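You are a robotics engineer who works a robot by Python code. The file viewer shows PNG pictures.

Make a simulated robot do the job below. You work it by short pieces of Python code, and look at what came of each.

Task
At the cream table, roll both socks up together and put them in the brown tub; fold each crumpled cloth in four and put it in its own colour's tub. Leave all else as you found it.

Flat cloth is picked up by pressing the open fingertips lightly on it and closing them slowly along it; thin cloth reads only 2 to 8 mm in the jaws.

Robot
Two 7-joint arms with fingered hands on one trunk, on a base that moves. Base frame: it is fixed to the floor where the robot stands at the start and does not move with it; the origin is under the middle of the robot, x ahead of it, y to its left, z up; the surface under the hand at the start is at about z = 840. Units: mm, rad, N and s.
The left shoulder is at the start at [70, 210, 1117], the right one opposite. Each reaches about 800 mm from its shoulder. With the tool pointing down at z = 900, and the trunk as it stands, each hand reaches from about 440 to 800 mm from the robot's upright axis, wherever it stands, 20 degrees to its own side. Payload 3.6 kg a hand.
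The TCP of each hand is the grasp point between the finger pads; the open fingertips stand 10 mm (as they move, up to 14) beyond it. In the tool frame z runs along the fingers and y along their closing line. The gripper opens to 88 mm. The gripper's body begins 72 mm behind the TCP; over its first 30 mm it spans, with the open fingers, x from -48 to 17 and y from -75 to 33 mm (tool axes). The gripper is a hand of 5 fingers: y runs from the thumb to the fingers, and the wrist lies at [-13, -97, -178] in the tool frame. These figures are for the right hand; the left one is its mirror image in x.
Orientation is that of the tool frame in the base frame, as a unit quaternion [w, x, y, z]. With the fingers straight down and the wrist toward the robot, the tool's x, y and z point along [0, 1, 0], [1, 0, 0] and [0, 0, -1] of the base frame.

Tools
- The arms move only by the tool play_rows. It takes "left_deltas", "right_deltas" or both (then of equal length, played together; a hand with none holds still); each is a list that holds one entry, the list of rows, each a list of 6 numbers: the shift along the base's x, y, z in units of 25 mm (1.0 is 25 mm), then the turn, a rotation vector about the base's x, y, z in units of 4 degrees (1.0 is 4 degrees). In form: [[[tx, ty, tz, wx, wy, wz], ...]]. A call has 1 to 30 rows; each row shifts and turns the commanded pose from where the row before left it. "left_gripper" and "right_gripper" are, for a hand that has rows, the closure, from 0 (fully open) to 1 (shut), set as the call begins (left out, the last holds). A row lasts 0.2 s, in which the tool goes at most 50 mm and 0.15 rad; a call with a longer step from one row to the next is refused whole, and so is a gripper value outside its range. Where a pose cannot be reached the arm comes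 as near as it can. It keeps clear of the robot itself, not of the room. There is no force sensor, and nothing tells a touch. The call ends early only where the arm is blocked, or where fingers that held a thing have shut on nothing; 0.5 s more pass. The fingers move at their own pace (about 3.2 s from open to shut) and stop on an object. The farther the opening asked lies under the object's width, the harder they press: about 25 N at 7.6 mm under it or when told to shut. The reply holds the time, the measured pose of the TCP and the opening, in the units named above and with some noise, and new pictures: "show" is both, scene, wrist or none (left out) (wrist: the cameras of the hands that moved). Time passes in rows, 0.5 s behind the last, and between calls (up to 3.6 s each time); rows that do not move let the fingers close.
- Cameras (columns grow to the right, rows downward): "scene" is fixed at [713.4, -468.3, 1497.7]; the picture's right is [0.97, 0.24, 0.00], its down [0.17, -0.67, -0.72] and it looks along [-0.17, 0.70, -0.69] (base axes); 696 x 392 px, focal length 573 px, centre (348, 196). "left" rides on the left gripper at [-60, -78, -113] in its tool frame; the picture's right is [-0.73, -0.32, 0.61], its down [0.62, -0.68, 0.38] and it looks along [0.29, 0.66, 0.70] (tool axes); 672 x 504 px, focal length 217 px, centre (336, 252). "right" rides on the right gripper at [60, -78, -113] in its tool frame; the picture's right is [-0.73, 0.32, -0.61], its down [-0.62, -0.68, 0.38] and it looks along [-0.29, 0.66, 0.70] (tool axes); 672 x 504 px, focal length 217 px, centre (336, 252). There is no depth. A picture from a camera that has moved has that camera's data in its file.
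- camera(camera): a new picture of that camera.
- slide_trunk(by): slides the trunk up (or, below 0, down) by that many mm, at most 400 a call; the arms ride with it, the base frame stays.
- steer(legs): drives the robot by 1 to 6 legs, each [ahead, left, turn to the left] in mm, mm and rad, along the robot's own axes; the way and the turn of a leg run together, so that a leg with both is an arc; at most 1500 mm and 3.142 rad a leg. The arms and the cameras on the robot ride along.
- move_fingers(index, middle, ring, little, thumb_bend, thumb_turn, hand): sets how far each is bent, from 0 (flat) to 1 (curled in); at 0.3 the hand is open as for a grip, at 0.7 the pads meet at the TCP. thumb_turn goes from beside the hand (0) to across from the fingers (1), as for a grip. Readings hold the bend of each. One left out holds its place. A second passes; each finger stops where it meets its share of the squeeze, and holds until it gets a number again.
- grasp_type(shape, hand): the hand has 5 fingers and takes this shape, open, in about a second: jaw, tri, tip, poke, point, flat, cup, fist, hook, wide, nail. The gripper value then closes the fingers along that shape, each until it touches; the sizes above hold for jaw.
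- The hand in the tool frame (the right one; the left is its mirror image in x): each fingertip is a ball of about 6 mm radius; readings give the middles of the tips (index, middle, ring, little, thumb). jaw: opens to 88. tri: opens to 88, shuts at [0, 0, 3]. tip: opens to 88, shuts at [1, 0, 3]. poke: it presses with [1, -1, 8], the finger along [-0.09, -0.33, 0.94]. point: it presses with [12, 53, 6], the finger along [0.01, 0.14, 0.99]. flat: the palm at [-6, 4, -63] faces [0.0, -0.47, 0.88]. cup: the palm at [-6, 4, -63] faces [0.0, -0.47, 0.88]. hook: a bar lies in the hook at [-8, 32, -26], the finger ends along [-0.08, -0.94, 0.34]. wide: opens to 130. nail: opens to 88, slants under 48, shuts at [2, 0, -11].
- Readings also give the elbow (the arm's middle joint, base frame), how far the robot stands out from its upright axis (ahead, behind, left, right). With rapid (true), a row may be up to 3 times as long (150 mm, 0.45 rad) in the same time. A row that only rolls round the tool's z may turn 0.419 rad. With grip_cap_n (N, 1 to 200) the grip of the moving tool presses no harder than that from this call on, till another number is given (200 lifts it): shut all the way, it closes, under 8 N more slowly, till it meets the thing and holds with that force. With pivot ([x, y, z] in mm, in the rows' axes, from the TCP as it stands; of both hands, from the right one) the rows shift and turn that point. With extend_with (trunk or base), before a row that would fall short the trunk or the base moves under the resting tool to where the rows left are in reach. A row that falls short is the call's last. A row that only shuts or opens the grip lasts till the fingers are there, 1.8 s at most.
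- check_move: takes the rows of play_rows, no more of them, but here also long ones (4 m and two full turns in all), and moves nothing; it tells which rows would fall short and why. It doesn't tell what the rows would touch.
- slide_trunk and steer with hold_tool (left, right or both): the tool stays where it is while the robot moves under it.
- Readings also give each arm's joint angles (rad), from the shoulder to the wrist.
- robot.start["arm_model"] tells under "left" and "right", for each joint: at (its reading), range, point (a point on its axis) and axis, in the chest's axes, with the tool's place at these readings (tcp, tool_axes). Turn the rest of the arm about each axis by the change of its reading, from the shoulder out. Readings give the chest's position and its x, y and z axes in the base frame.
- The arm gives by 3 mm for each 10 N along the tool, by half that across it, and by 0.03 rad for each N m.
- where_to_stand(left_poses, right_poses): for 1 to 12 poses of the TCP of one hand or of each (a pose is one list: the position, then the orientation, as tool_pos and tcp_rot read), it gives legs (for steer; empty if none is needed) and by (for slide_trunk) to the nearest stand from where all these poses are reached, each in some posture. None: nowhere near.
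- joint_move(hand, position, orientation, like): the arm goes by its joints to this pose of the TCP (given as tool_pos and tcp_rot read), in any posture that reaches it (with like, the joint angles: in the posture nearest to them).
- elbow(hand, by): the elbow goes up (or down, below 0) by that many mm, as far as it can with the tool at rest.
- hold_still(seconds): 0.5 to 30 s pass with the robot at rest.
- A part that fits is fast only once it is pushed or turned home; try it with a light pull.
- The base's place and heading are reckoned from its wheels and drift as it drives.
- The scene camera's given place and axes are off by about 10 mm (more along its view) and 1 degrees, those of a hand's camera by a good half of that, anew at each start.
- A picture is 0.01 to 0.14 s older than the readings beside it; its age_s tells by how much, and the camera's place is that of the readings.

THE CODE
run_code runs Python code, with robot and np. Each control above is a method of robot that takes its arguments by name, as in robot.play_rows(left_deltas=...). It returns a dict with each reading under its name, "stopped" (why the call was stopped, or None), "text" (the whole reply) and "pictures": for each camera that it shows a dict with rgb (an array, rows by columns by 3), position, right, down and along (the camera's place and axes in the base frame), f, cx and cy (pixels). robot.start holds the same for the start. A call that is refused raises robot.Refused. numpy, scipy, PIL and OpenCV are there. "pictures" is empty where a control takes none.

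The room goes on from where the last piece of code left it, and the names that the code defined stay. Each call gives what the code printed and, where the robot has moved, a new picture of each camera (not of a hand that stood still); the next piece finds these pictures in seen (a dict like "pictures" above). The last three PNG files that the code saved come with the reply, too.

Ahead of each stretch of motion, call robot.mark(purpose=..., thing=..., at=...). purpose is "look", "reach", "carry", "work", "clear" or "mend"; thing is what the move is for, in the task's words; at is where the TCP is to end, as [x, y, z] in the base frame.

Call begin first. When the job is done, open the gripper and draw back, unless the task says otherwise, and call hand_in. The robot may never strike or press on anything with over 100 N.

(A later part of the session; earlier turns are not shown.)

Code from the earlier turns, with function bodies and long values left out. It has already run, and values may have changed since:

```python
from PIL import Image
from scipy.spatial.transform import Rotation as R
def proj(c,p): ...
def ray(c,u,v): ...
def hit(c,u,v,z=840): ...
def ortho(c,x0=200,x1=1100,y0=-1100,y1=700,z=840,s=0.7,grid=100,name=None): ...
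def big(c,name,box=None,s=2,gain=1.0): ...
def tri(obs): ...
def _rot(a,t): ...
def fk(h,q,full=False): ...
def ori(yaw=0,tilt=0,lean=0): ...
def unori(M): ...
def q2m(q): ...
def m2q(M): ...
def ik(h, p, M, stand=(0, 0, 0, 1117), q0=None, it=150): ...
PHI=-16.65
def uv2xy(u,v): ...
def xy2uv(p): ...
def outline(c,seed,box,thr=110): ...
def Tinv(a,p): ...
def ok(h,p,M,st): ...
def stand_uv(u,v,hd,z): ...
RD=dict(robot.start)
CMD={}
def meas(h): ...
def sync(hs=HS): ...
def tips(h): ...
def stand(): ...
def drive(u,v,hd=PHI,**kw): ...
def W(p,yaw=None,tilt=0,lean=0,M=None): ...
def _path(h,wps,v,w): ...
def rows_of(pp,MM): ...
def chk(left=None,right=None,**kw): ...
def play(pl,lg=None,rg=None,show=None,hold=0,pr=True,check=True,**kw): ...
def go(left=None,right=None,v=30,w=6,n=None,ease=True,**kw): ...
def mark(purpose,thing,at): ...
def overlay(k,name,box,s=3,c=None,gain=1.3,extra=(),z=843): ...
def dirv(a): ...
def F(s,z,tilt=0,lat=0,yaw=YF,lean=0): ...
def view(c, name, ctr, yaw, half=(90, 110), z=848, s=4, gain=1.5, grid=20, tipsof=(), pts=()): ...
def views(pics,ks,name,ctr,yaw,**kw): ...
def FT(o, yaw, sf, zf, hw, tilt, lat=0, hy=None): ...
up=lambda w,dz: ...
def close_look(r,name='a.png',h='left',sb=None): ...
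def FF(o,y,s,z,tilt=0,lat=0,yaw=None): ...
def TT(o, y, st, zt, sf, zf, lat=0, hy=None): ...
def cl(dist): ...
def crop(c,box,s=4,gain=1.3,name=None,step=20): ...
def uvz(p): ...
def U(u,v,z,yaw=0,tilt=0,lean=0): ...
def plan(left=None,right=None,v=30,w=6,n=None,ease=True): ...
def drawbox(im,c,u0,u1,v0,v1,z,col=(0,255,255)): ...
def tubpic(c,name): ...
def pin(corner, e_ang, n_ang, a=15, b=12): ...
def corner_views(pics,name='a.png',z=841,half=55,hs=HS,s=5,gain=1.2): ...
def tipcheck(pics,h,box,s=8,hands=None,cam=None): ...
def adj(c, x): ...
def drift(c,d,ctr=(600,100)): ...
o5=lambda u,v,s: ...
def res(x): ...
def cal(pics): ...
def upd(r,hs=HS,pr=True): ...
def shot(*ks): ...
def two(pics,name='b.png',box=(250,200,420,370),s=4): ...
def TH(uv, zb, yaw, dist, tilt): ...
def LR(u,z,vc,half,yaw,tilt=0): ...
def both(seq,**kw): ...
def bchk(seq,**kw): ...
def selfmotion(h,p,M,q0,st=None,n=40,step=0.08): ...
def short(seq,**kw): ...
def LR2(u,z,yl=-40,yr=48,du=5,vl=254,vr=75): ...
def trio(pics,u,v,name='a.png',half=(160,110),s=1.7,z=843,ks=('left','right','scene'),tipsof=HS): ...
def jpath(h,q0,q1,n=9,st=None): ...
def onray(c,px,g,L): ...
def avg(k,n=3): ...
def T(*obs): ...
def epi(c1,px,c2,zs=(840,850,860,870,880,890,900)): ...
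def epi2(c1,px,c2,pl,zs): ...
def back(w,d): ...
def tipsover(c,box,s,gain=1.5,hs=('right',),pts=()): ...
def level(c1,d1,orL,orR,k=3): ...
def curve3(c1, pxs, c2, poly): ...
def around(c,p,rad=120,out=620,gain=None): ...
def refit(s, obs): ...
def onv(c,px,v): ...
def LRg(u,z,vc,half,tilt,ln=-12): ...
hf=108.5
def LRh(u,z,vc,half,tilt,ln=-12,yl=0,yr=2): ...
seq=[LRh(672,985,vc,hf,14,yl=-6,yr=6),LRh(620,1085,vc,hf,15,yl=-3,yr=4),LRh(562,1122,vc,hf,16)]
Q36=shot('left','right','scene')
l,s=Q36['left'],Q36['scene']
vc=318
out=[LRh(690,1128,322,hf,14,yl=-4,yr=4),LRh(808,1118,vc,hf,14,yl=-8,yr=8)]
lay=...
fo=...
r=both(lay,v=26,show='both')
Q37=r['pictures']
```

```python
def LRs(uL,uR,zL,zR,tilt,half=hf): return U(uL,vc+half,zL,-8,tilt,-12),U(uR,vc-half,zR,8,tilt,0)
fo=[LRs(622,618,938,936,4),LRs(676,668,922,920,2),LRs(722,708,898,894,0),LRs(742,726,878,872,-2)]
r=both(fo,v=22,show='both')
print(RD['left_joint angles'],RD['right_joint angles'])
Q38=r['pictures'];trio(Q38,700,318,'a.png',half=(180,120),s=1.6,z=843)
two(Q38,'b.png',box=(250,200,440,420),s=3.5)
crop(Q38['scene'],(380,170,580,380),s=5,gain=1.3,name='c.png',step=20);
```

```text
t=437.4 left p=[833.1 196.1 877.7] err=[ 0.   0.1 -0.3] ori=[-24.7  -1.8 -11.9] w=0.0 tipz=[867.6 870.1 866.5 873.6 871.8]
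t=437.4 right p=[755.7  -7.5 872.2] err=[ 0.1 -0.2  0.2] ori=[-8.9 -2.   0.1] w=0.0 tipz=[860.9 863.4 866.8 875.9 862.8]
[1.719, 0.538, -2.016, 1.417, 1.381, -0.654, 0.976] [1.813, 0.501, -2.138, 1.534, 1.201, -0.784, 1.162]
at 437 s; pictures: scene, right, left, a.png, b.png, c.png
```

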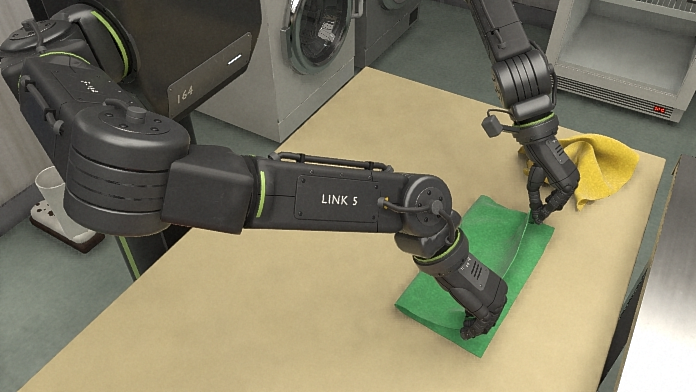

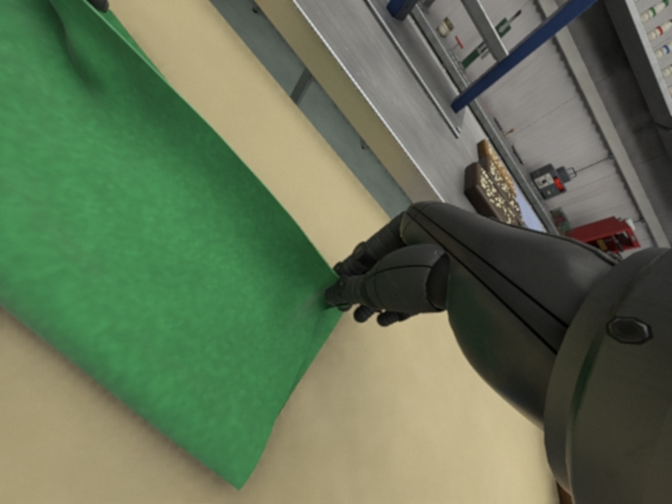

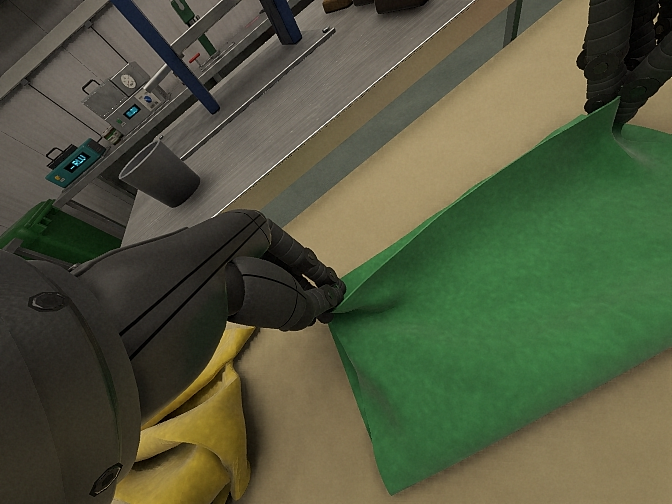

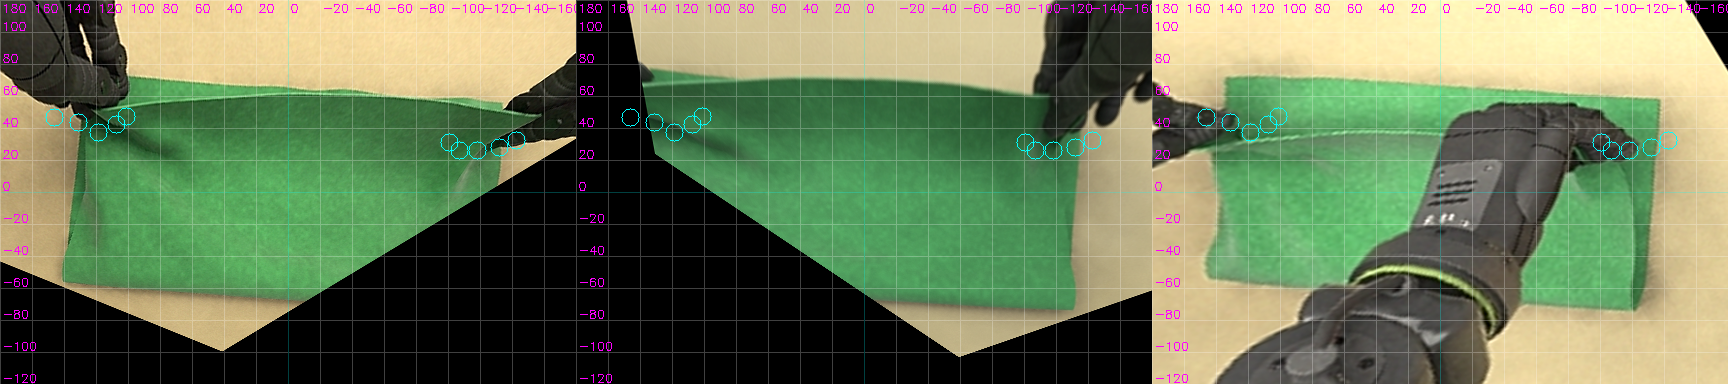

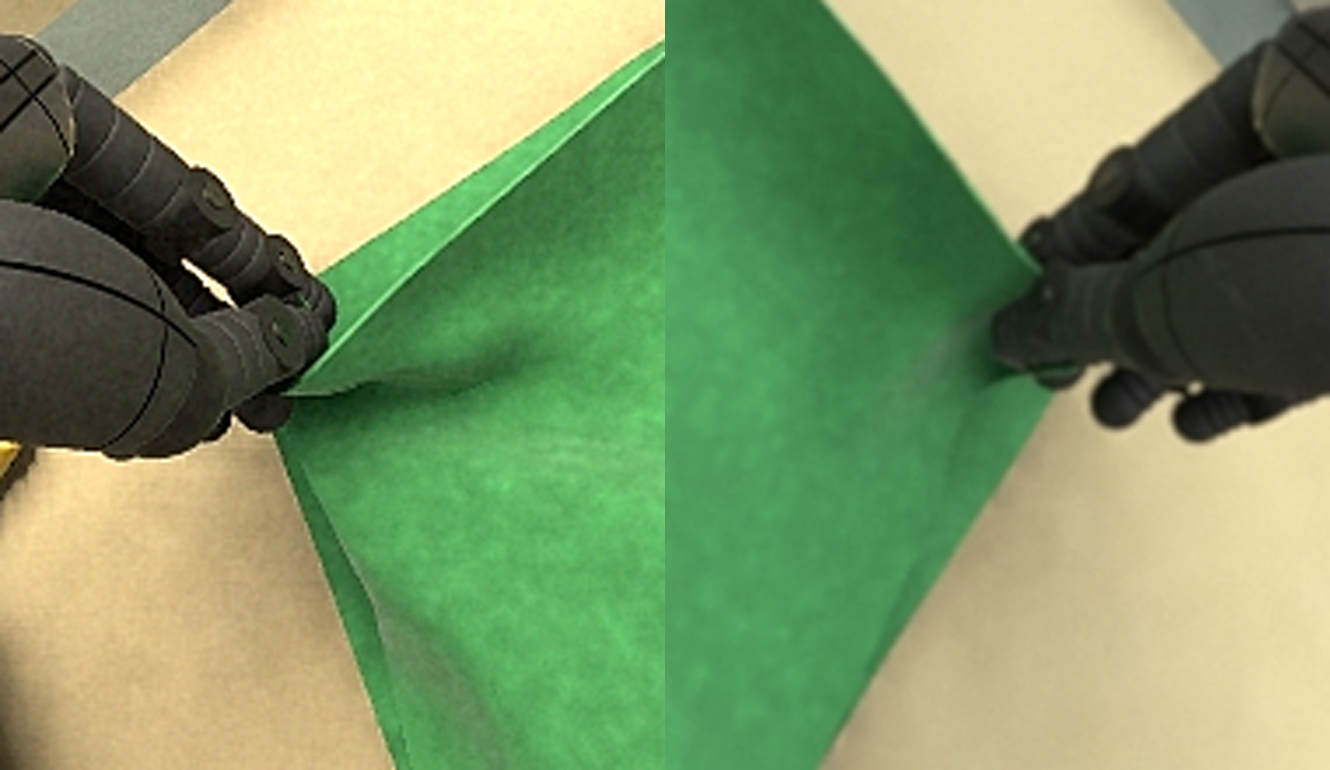

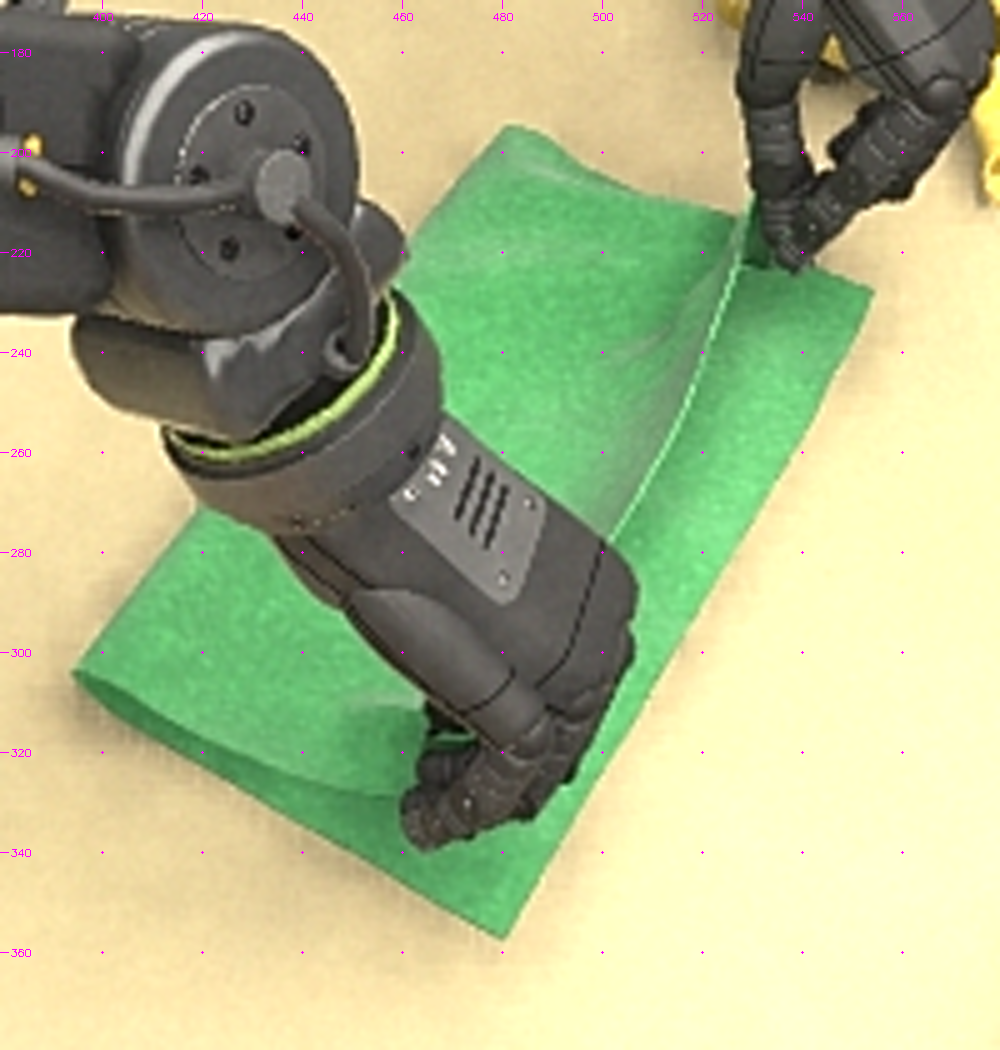

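```python
r=both([LRs(746,728,865,862,-2)],n=3,pr=False)
mark('clear','green cloth',U(728,210,900)[0])
r=both([LRs(746,728,866,864,-2)],n=7,ease=False,lg=cl(62),rg=cl(68),show='both')
crop(r['pictures']['scene'],(380,170,580,380),s=4,gain=1.3,name='c.png',step=20)
L=[U(744,427,905,-10,0,-10),U(680,470,950,-25,0,-5),U(600,530,955,-42,0)]
Rr=[U(728,210,900,12,0),U(712,262,902,50,0),U(698,316,874,86,0)]
print(short(list(zip(L,Rr))))
mark('reach','green cloth',U(698,316,849)[0])
r=go(left=L,right=Rr,show='both')
print(RD['left_joint angles'],RD['right_joint angles'])
Q39=r['pictures'];trio(Q39,700,318,'a.png',half=(180,120),s=1.6,z=843)
```

```text
t=441.4 left p=[837.3 195.1 864.5] err=[ 0.4  0.2 -1.5] ori=[-24.7  -1.7 -12. ] w=49.9 tipz=[855.2 852.8 852.7 859.5 856.3]
t=441.4 right p=[757.2  -8.6 864.1] err=[-0.3 -0.7  0.1] ori=[-8.9 -2.   0.1] w=56.5 tipz=[854.  854.  856.6 867.  856.5]
(16, ['every row is in reach'])
t=445.2 left p=[726.9 336.5 954.4] err=[ 0.2  0.6 -0.6] ori=[-58.8  -0.1   0.1] w=50.0 tipz=[944.8 945.2 948.3 958.  945.3]
t=445.2 right p=[759.5 103.4 874.4] err=[0.2 0.6 0.4] ori=[69.2 -0.2  0.2] w=56.5 tipz=[865.4 865.4 867.9 878.4 865.7]
[1.981, 1.117, -2.011, 2.0, 1.627, -0.796, 0.122] [1.494, 0.333, -1.655, 1.082, 2.059, -0.995, -0.915]
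at 445 s; pictures: scene, right, left, c.png, a.png
```

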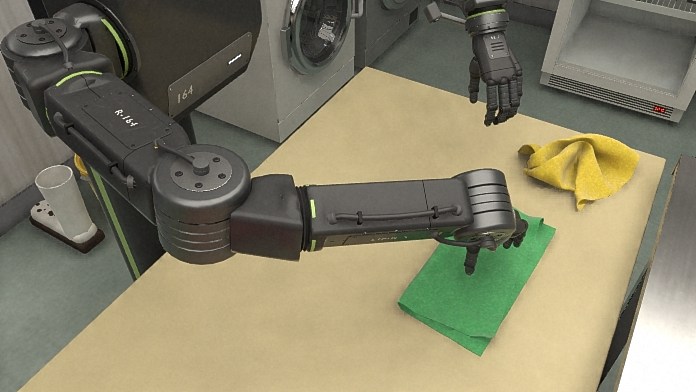

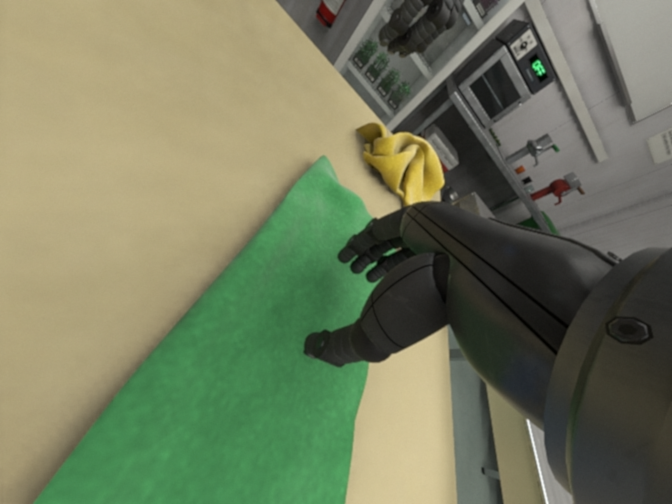

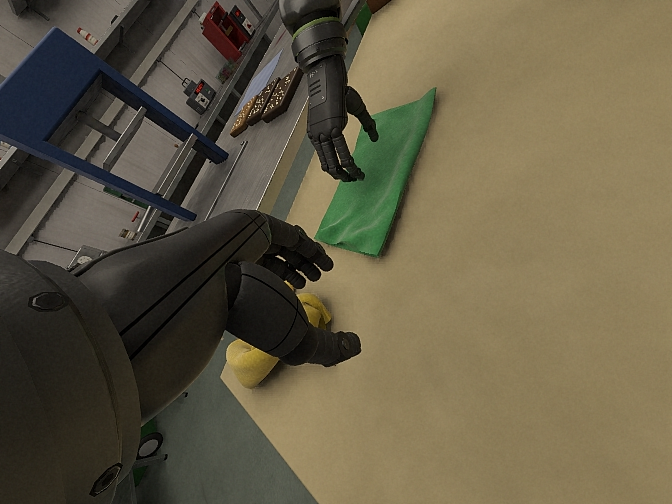

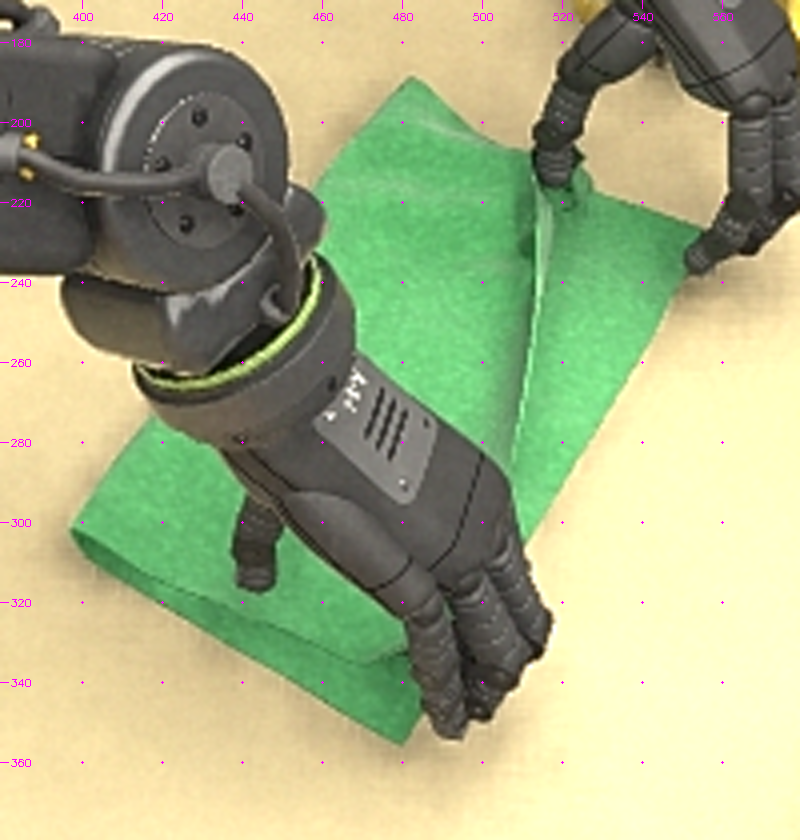

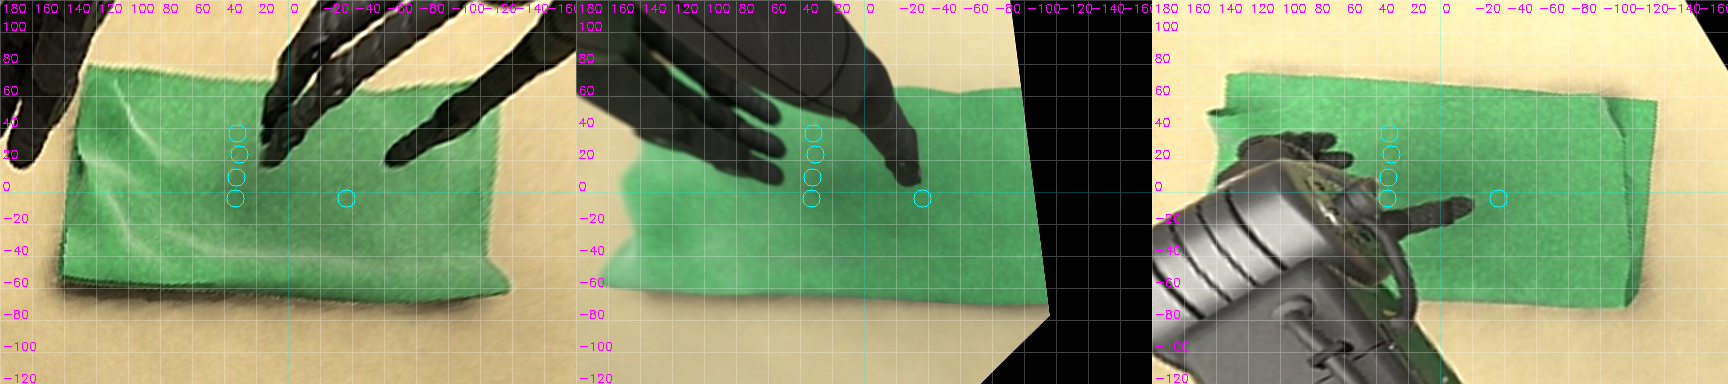

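```python
Q39={k:avg(k) for k in ('scene','left','right')}
Image.fromarray(np.hstack([crop(Q39['left'],(305,160,415,270),s=7,gain=1.9,step=20),crop(Q39['scene'],(485,185,573,273),s=8.75,gain=1.3,step=20)])).save('a.png')
Image.fromarray(np.hstack([crop(Q39['scene'],(390,260,530,365),s=6,gain=1.3,step=20),crop(Q39['right'],(270,140,390,245),s=6,gain=1.4,step=20)])).save('b.png')
```

```text
at 445 s; pictures: a.png, b.png
```

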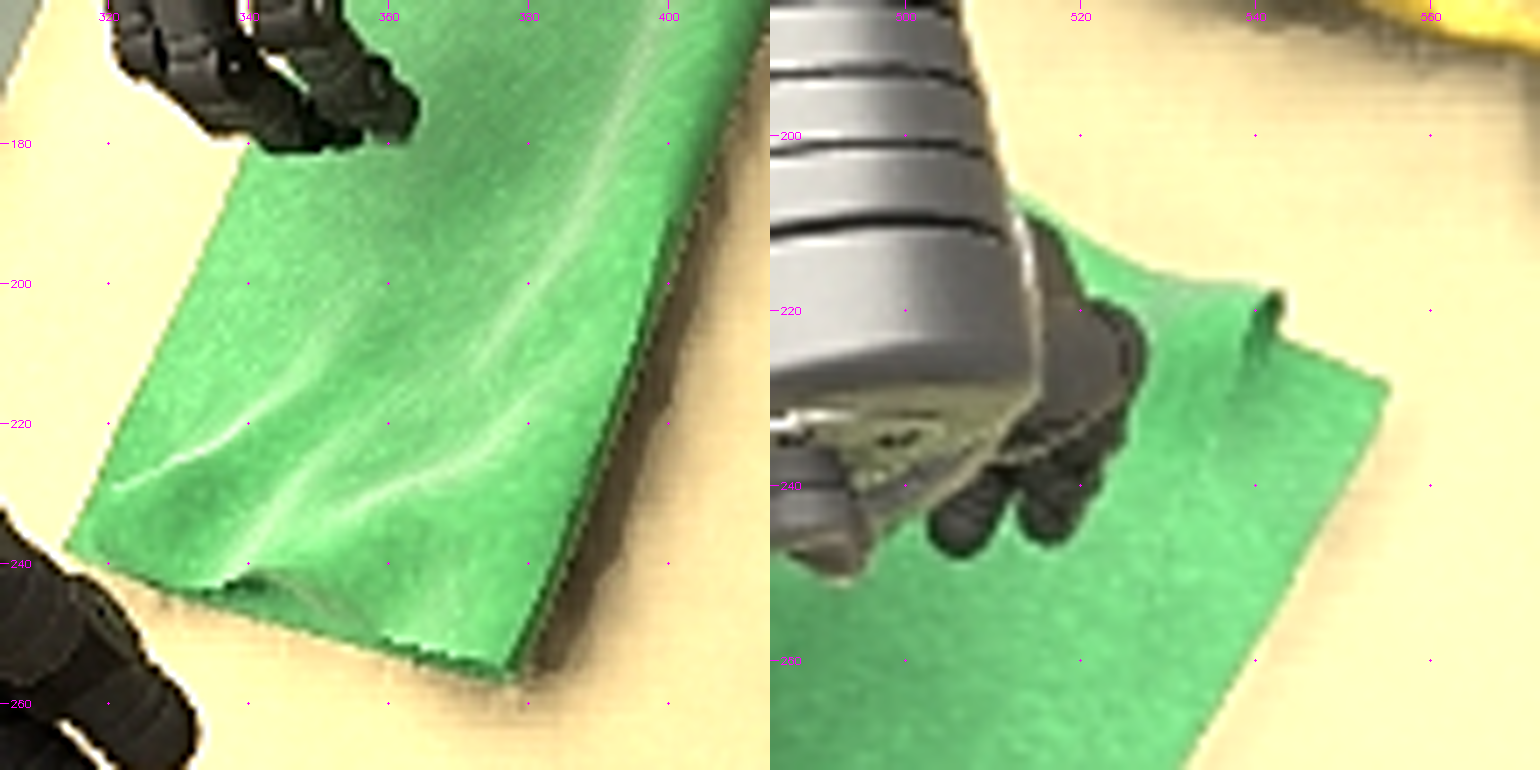

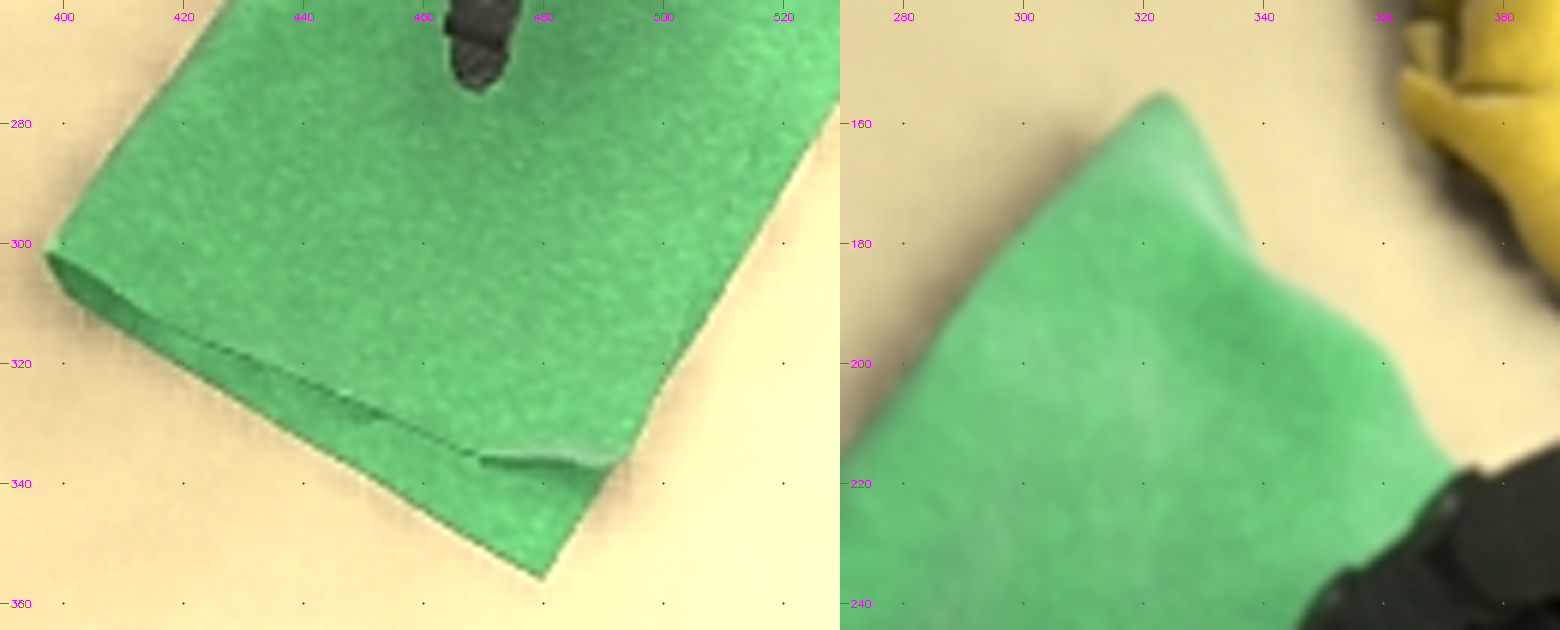

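```python
g=U(698,322,848.3,86.5)
optA=[U(698,322,965,86),U(630,150,995,45),U(480,-60,1005,5),U(330,-200,1005,0,3),U(255,-298,990,0,6),U(262,-298,960,0,6),U(318,-298,925,0,3),U(365,-298,898,0,-3),U(400,-298,878,0,-12),U(430,-298,864,0,-12)]
optB=[U(698,322,965,86),U(640,150,985,40),U(520,20,985,-20),U(410,-100,968,-80),U(397,-200,925,-90),U(397,-262,898,-90,-4),U(397,-334,864,-90,-12)]
def lchk(h,seq):
    p0,M0=CMD[h];rows=[]
    for p,M in seq:
        rows.append([*((p-p0)/25),*(np.degrees(R.from_matrix(M@M0.T).as_rotvec())/4)]);p0,M0=p,M
    t=robot.check_move(**{h+'_deltas':[[list(map(float,x)) for x in rows]]})['text'];print([l[:260] for l in t.split('\n') if 'fingertips' not in l])
lchk('right',[g]+optA);lchk('right',[g]+optB)
for nm,o in (('A',optA),('B',optB)):
    q=RD['right_joint angles']
    for w in o:
        q,e,m,j,el=ik('right',*w,stand(),q0=q);print(nm,uvz(w[0]),q.round(2),round(e,1),round(m,2),j,uvz(el))
```

```text
['every row is in reach']
['right hand would fall short: row 5, 6, 7, 8 (row 5: joint 3, 6 at its end (1 is at the shoulder); short by 154.0 mm and 0.977 rad; another posture of the arm reaches the last pose; with extend_with the robot looks for a place from which the rows are in reach)']
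A [698. 322. 965.] [ 1.63  0.33 -1.6   1.1   2.09 -1.12 -0.83] 0.0 0.29 6 [ 472.   42. 1136.]
A [630. 150. 995.] [ 1.77  1.01 -1.65  1.88  1.64 -0.98  0.11] 0.0 0.43 6 [ 359. -132. 1153.]
A [ 480.  -60. 1005.] [ 0.83  2.01 -0.77  2.32  1.59 -0.86  0.45] 0.0 0.19 4 [ 106. -176. 1208.]
A [ 330. -200. 1005.] [ 1.5   2.47 -1.35  2.16  1.93 -1.02 -0.34] 0.0 0.09 2 [ -48. -103. 1140.]
A [ 255. -298.  990.] [ 1.49  2.52 -1.46  1.76  2.19 -1.09 -0.87] 0.0 0.05 2 [ -57.  -93. 1139.]
A [ 262. -298.  960.] [ 1.5   2.5  -1.55  1.77  2.18 -1.01 -0.9 ] 0.0 0.06 2 [ -55.  -96. 1133.]
A [ 318. -298.  925.] [ 1.47  2.34 -1.62  1.77  2.08 -0.88 -0.77] 0.0 0.22 2 [ -18. -130. 1135.]
A [ 365. -298.  898.] [ 1.35  2.16 -1.62  1.71  2.   -0.81 -0.62] 0.0 0.41 2 [  32. -161. 1148.]
A [ 400. -298.  878.] [ 1.07  1.98 -1.45  1.61  1.97 -0.83 -0.49] 0.0 0.59 6 [  93. -183. 1166.]
A [ 430. -298.  864.] [ 1.    1.88 -1.4   1.54  1.96 -0.8  -0.46] 0.0 0.61 6 [ 122. -190. 1157.]
B [698. 322. 965.] [ 1.63  0.33 -1.6   1.1   2.09 -1.12 -0.83] 0.0 0.29 6 [ 472.   42. 1136.]
B [640. 150. 985.] [ 1.75  0.99 -1.65  1.87  1.55 -0.97  0.22] 0.0 0.44 6 [ 364. -128. 1149.]
B [520.  20. 985.] [ 2.22  1.42 -2.07  2.43  1.11 -1.38  1.37] 37.7 0.03 6 [ 240. -188. 1150.]
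B [ 410. -100.  968.] [ 0.11  2.37 -0.38  2.48  1.34 -1.21  2.33] 26.8 0.03 4 [ 177. -110. 1332.]
B [ 397. -200.  925.] [ 0.15  2.27 -0.71  2.29  1.19 -1.11  2.28] 0.0 0.22 4 [ 169. -136. 1302.]
B [ 397. -262.  898.] [ 0.22  2.16 -0.87  2.06  1.21 -0.98  2.05] 0.0 0.4 2 [ 159. -156. 1271.]
B [ 397. -334.  864.] [ 0.22  2.02 -0.95  1.67  1.48 -0.83  1.62] 0.0 0.55 2 [ 167. -176. 1230.]
at 445 s; pictures: scene
```

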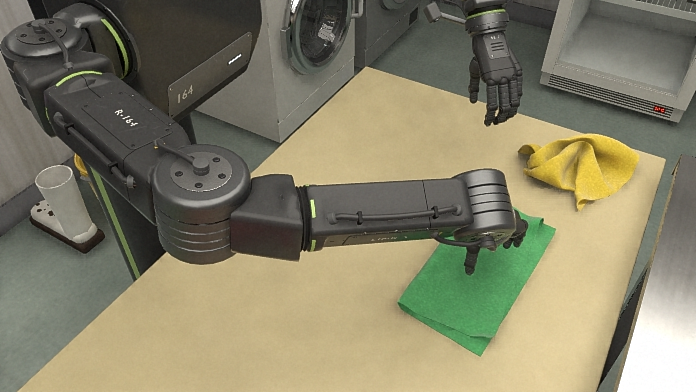

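```python
r=go(right=[g],n=4)
mark('work','green cloth',U(698,322,965)[0])
r=go(right=[g],n=1,hold=9,rg=1,show='wrist',grip_cap_n=25)
print(RD['right_fingertips'],RD['right_bend'])
Q40={**shot('left','scene'),**r['pictures']};trio(Q40,700,322,'a.png',half=(180,120),s=1.6,z=843)
Image.fromarray(np.hstack([crop(Q40['left'],(290,70,470,270),s=4,gain=1.8,step=1000),crop(Q40['right'],(230,170,410,370),s=4,gain=1.3,step=1000)])).save('b.png')
```

```text
t=446.4 right p=[761.1 109.  851.4] err=[0.1 0.5 3.1] ori=[69.6 -0.   0.2] w=56.2 tipz=[842.5 842.4 845.  855.4 842.6]
t=451.1 right p=[761.6 109.8 851.6] err=[0.6 1.3 3.3] ori=[69.7 -0.   0. ] w=0.0 tipz=[842.8 842.7 845.5 855.5 843.9]
[[6.4, 2.4, 2.8], [-9.7, 0.8, 2.9], [-22.5, -1.5, 0.1], [-36.0, 31.5, -9.9], [1.9, -9.7, 1.7]] [0.7, 0.71, 0.72, 0.49, 0.66, 1.0]
at 451 s; pictures: scene, right, a.png, b.png
```

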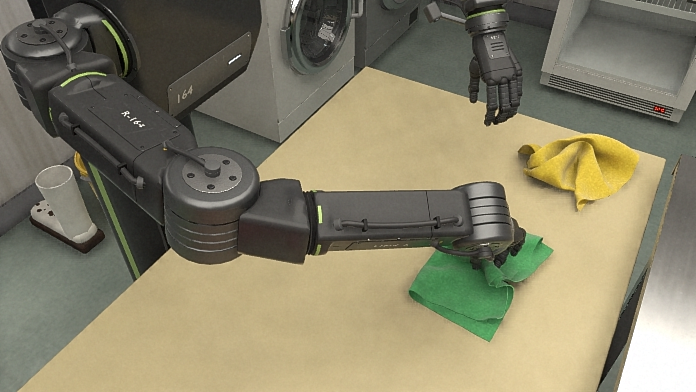

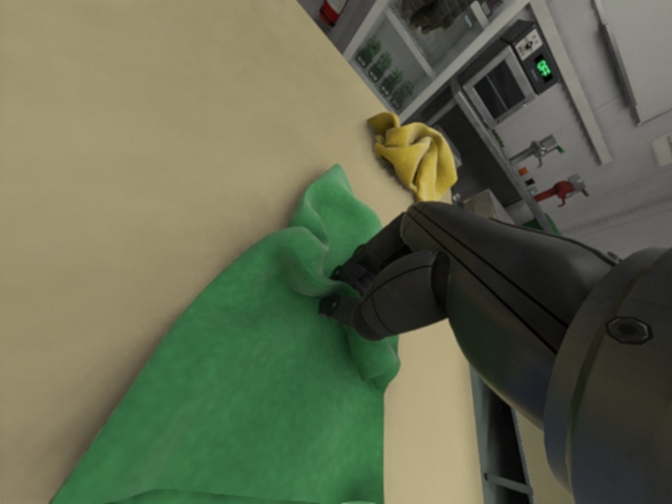

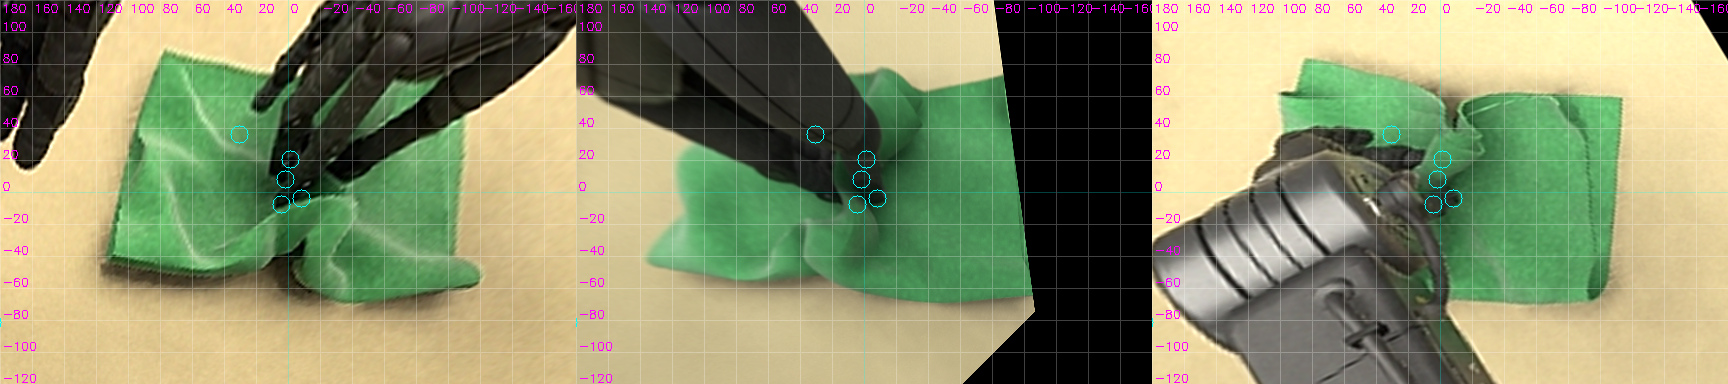

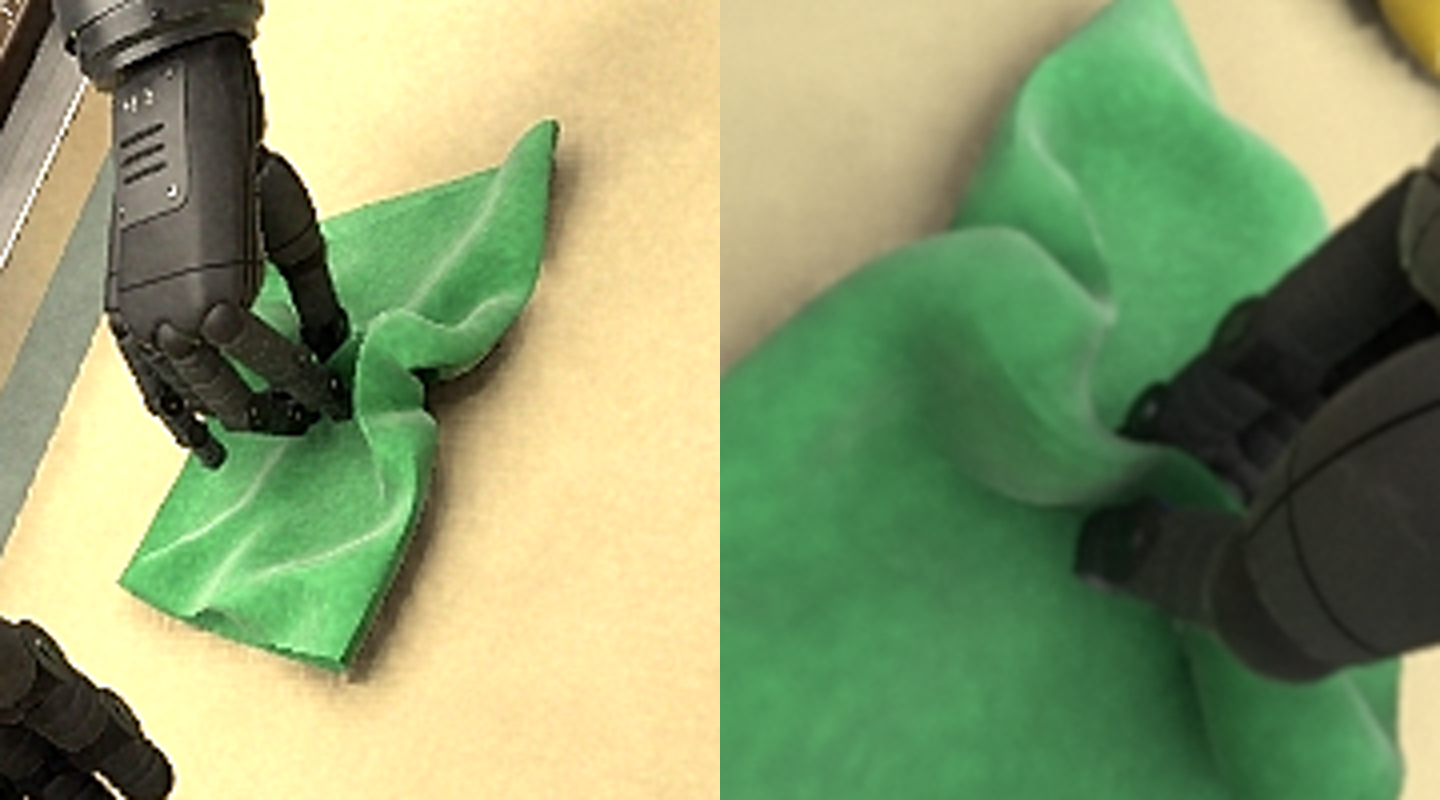

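```python
r=go(right=[U(698,322,915,86.5,0),U(692,305,978,84,0)],v=20,show='wrist')
print(RD['right_fingertips'])
Q41=shot('left','scene','right')
Image.fromarray(np.hstack([crop(Q41['left'],(280,0,480,220),s=3.5,gain=1.8,step=1000),crop(Q41['right'],(200,200,420,420),s=3.5,gain=1.3,step=1000)])).save('b.png')
crop(Q41['scene'],(420,140,570,300),s=5,gain=1.3,name='c.png',step=1000);
```

```text
t=453.7 right p=[750.2  94.4 978.8] err=[-0.2  0.5  0.8] ori=[67.4 -0.2  0.1] w=0.0 tipz=[970.  968.6 972.7 982.5 971.1]
[[6.4, 2.4, 2.8], [-9.3, 1.9, 4.2], [-22.5, -1.5, 0.1], [-36.0, 31.5, -9.9], [1.9, -9.7, 1.7]]
at 454 s; pictures: scene, right, b.png, c.png
```

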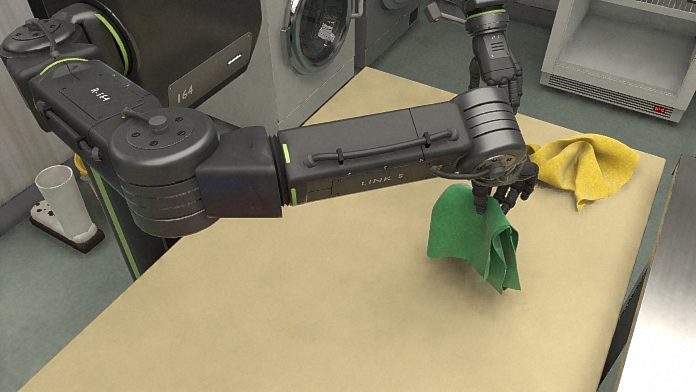

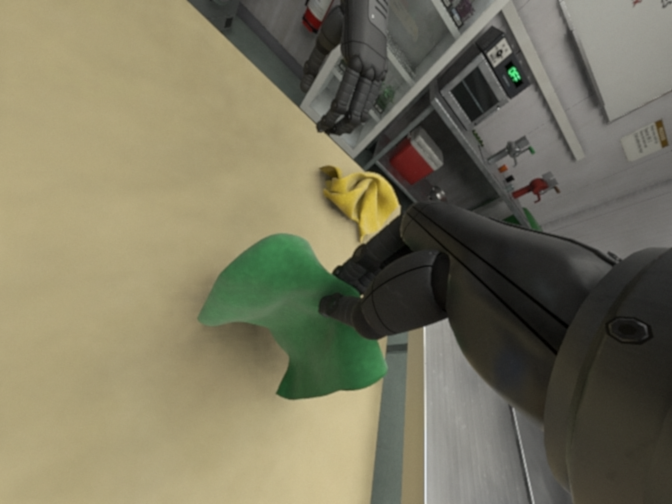

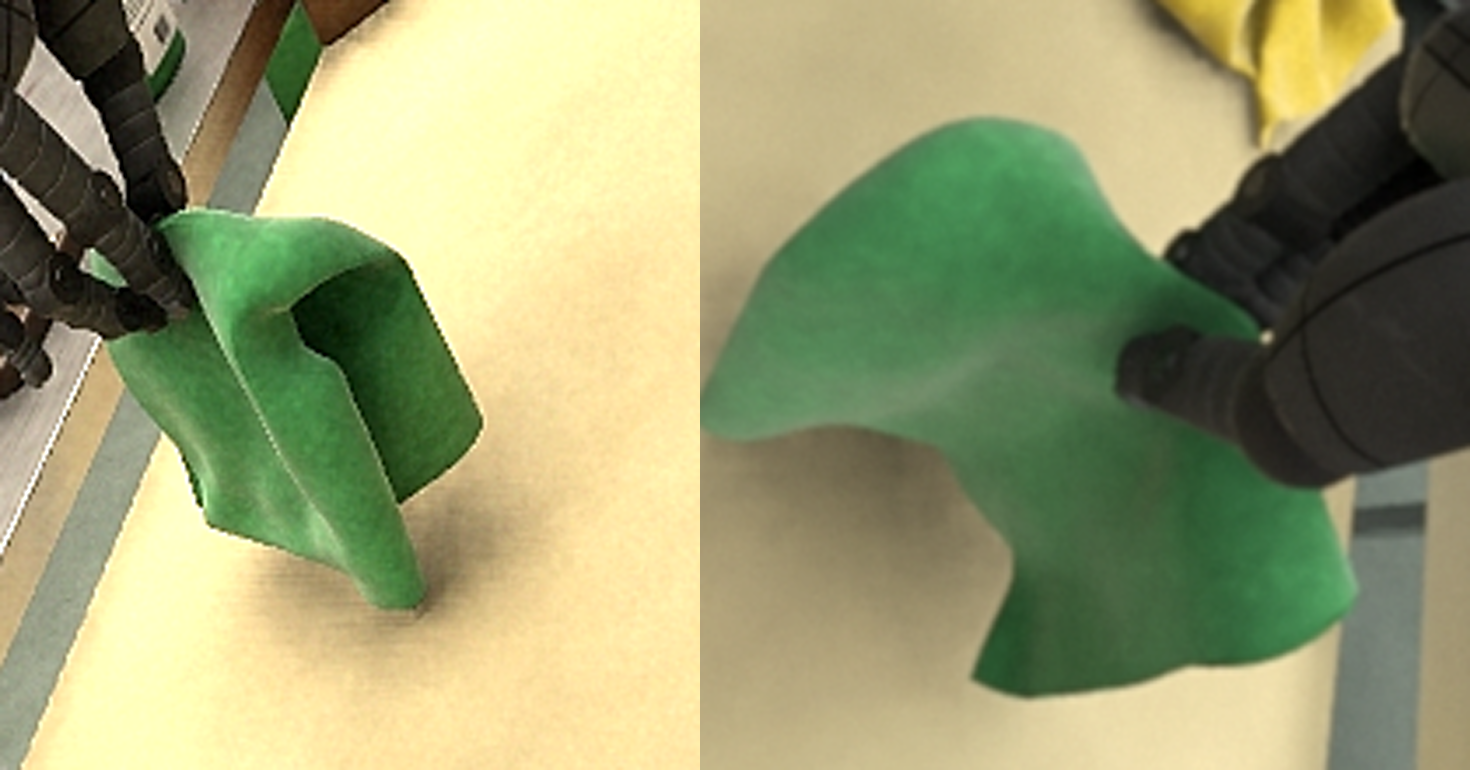

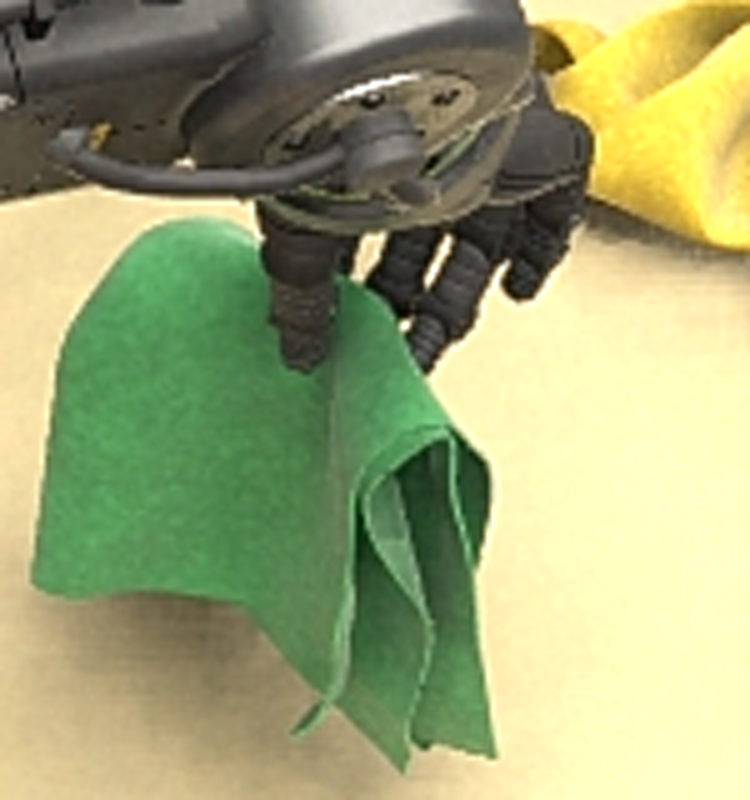

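```python
seq=[U(630,150,1000,45),U(480,-60,1010,5),U(335,-200,1010,0,3),U(258,-298,992,0,6)]
lchk('right',seq+optA[5:])
mark('carry','green cloth',U(430,-298,864)[0])
r=go(right=seq,v=36,show='wrist')
print(RD['right_fingertips'],RD['right_joint angles'],uvz(RD['right_elbow']))
Q42=shot('right');tubpic(Q42['right'],'a.png')
```

```text
['every row is in reach']
t=461.8 right p=[ 161.5 -360.   992.6] err=[-0.3 -0.6  0.6] ori=[-17.    5.9   0.1] w=0.0 tipz=[983.3 982.6 986.3 999.6 983.8]
[[6.3, 1.3, 3.5], [-9.3, 1.9, 4.2], [-22.5, -1.5, 0.1], [-36.0, 31.5, -9.9], [2.1, -8.3, 2.0]] [1.656, 2.503, -1.429, 1.777, 2.042, -1.206, -0.759] [ -53.  -99. 1103.]
at 462 s; pictures: scene, right, a.png
```

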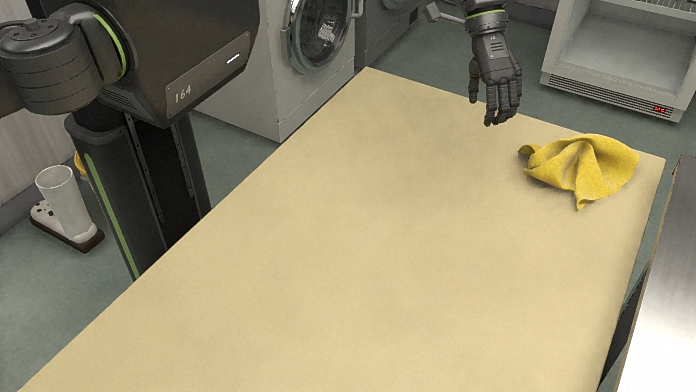

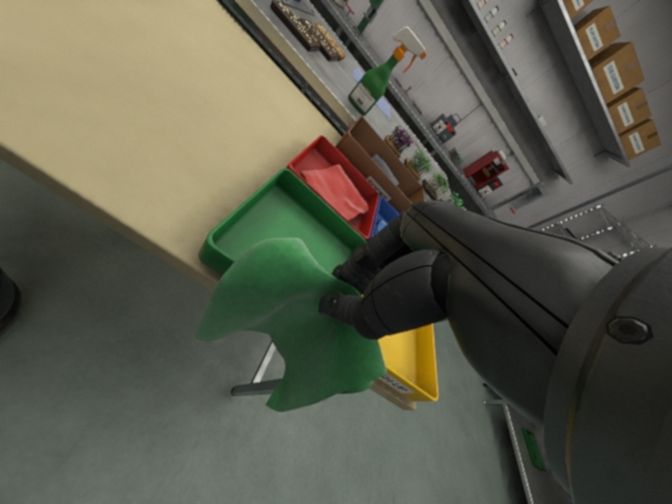

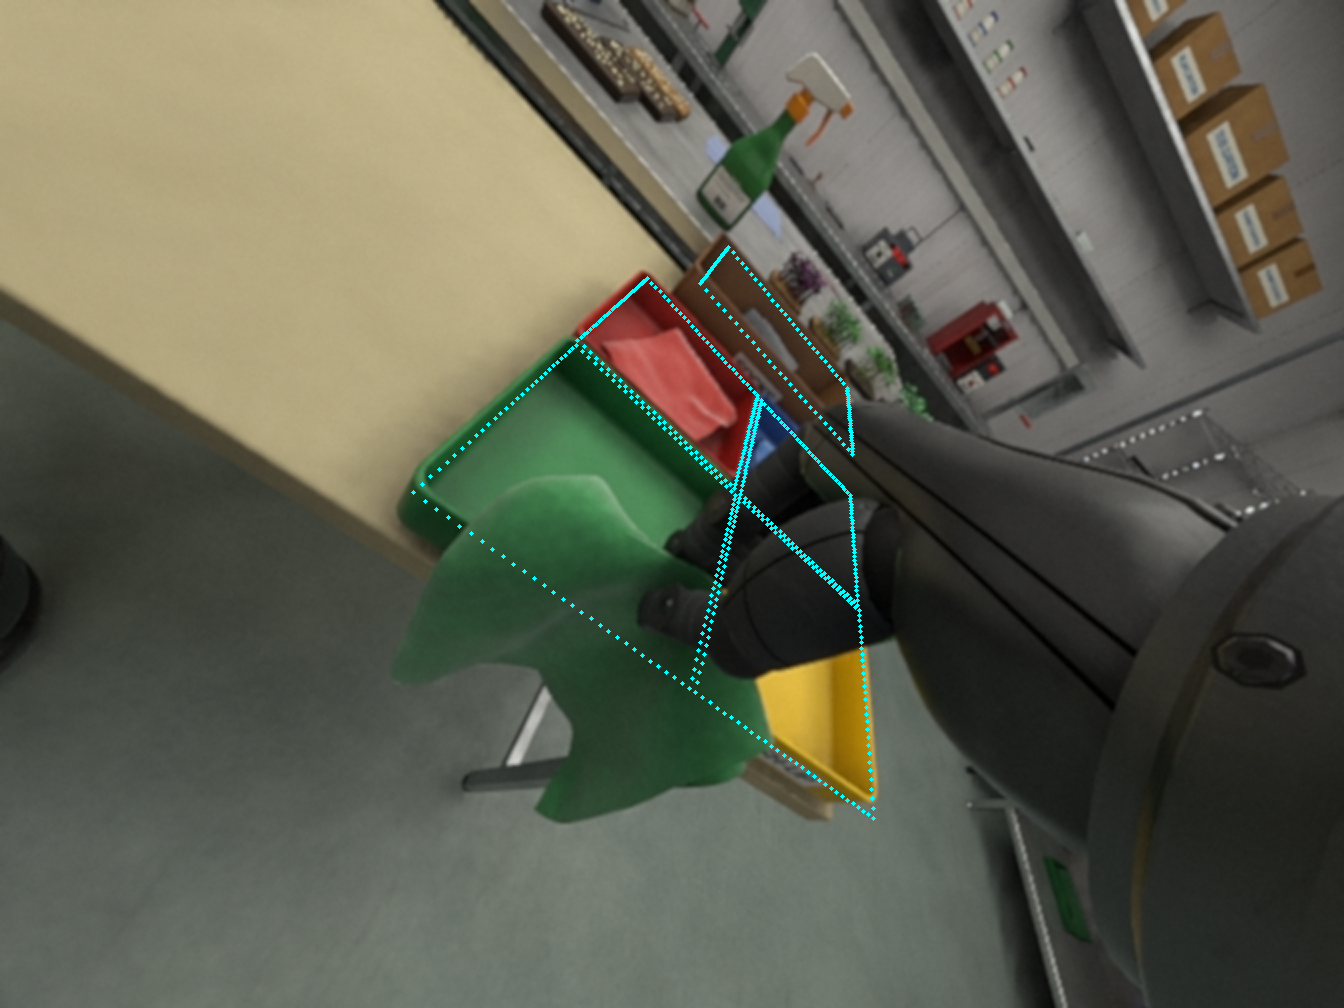

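```python
c=Q42['right']
for px in [(207,237),(212,229),(245,200),(283,170),(292,172),(225,252),(436,399),(432,335)]: print(px,uvz(hit(c,*px,884)))
vg=-296
r=go(right=[U(258,vg,958,0,6),U(320,vg,922,0,3),U(368,vg,898,0,-3)],v=22,show='wrist')
print(RD['right_joint angles'])
view(r['pictures']['right'],'a.png',uv2xy(350,-298),PHI,half=(115,115),z=885,s=3.5,gain=1.6,tipsof=['right']);
```

```text
(207, 237) [ 304. -201.  884.]
(212, 229) [ 315. -198.  884.]
(245, 200) [ 377. -197.  884.]
(283, 170) [ 482. -199.  884.]
(292, 172) [ 496. -210.  884.]
(225, 252) [ 302. -223.  884.]
(436, 399) [ 309. -594.  884.]
(432, 335) [ 418. -596.  884.]
t=464.6 right p=[ 267.9 -389.5  898.4] err=[ 0.1 -0.5  0.4] ori=[-16.8  -3.2   0.1] w=0.0 tipz=[888.  888.1 892.3 900.5 890.9]
[1.611, 2.169, -1.695, 1.73, 1.819, -0.956, -0.524]
at 465 s; pictures: scene, right, a.png
```

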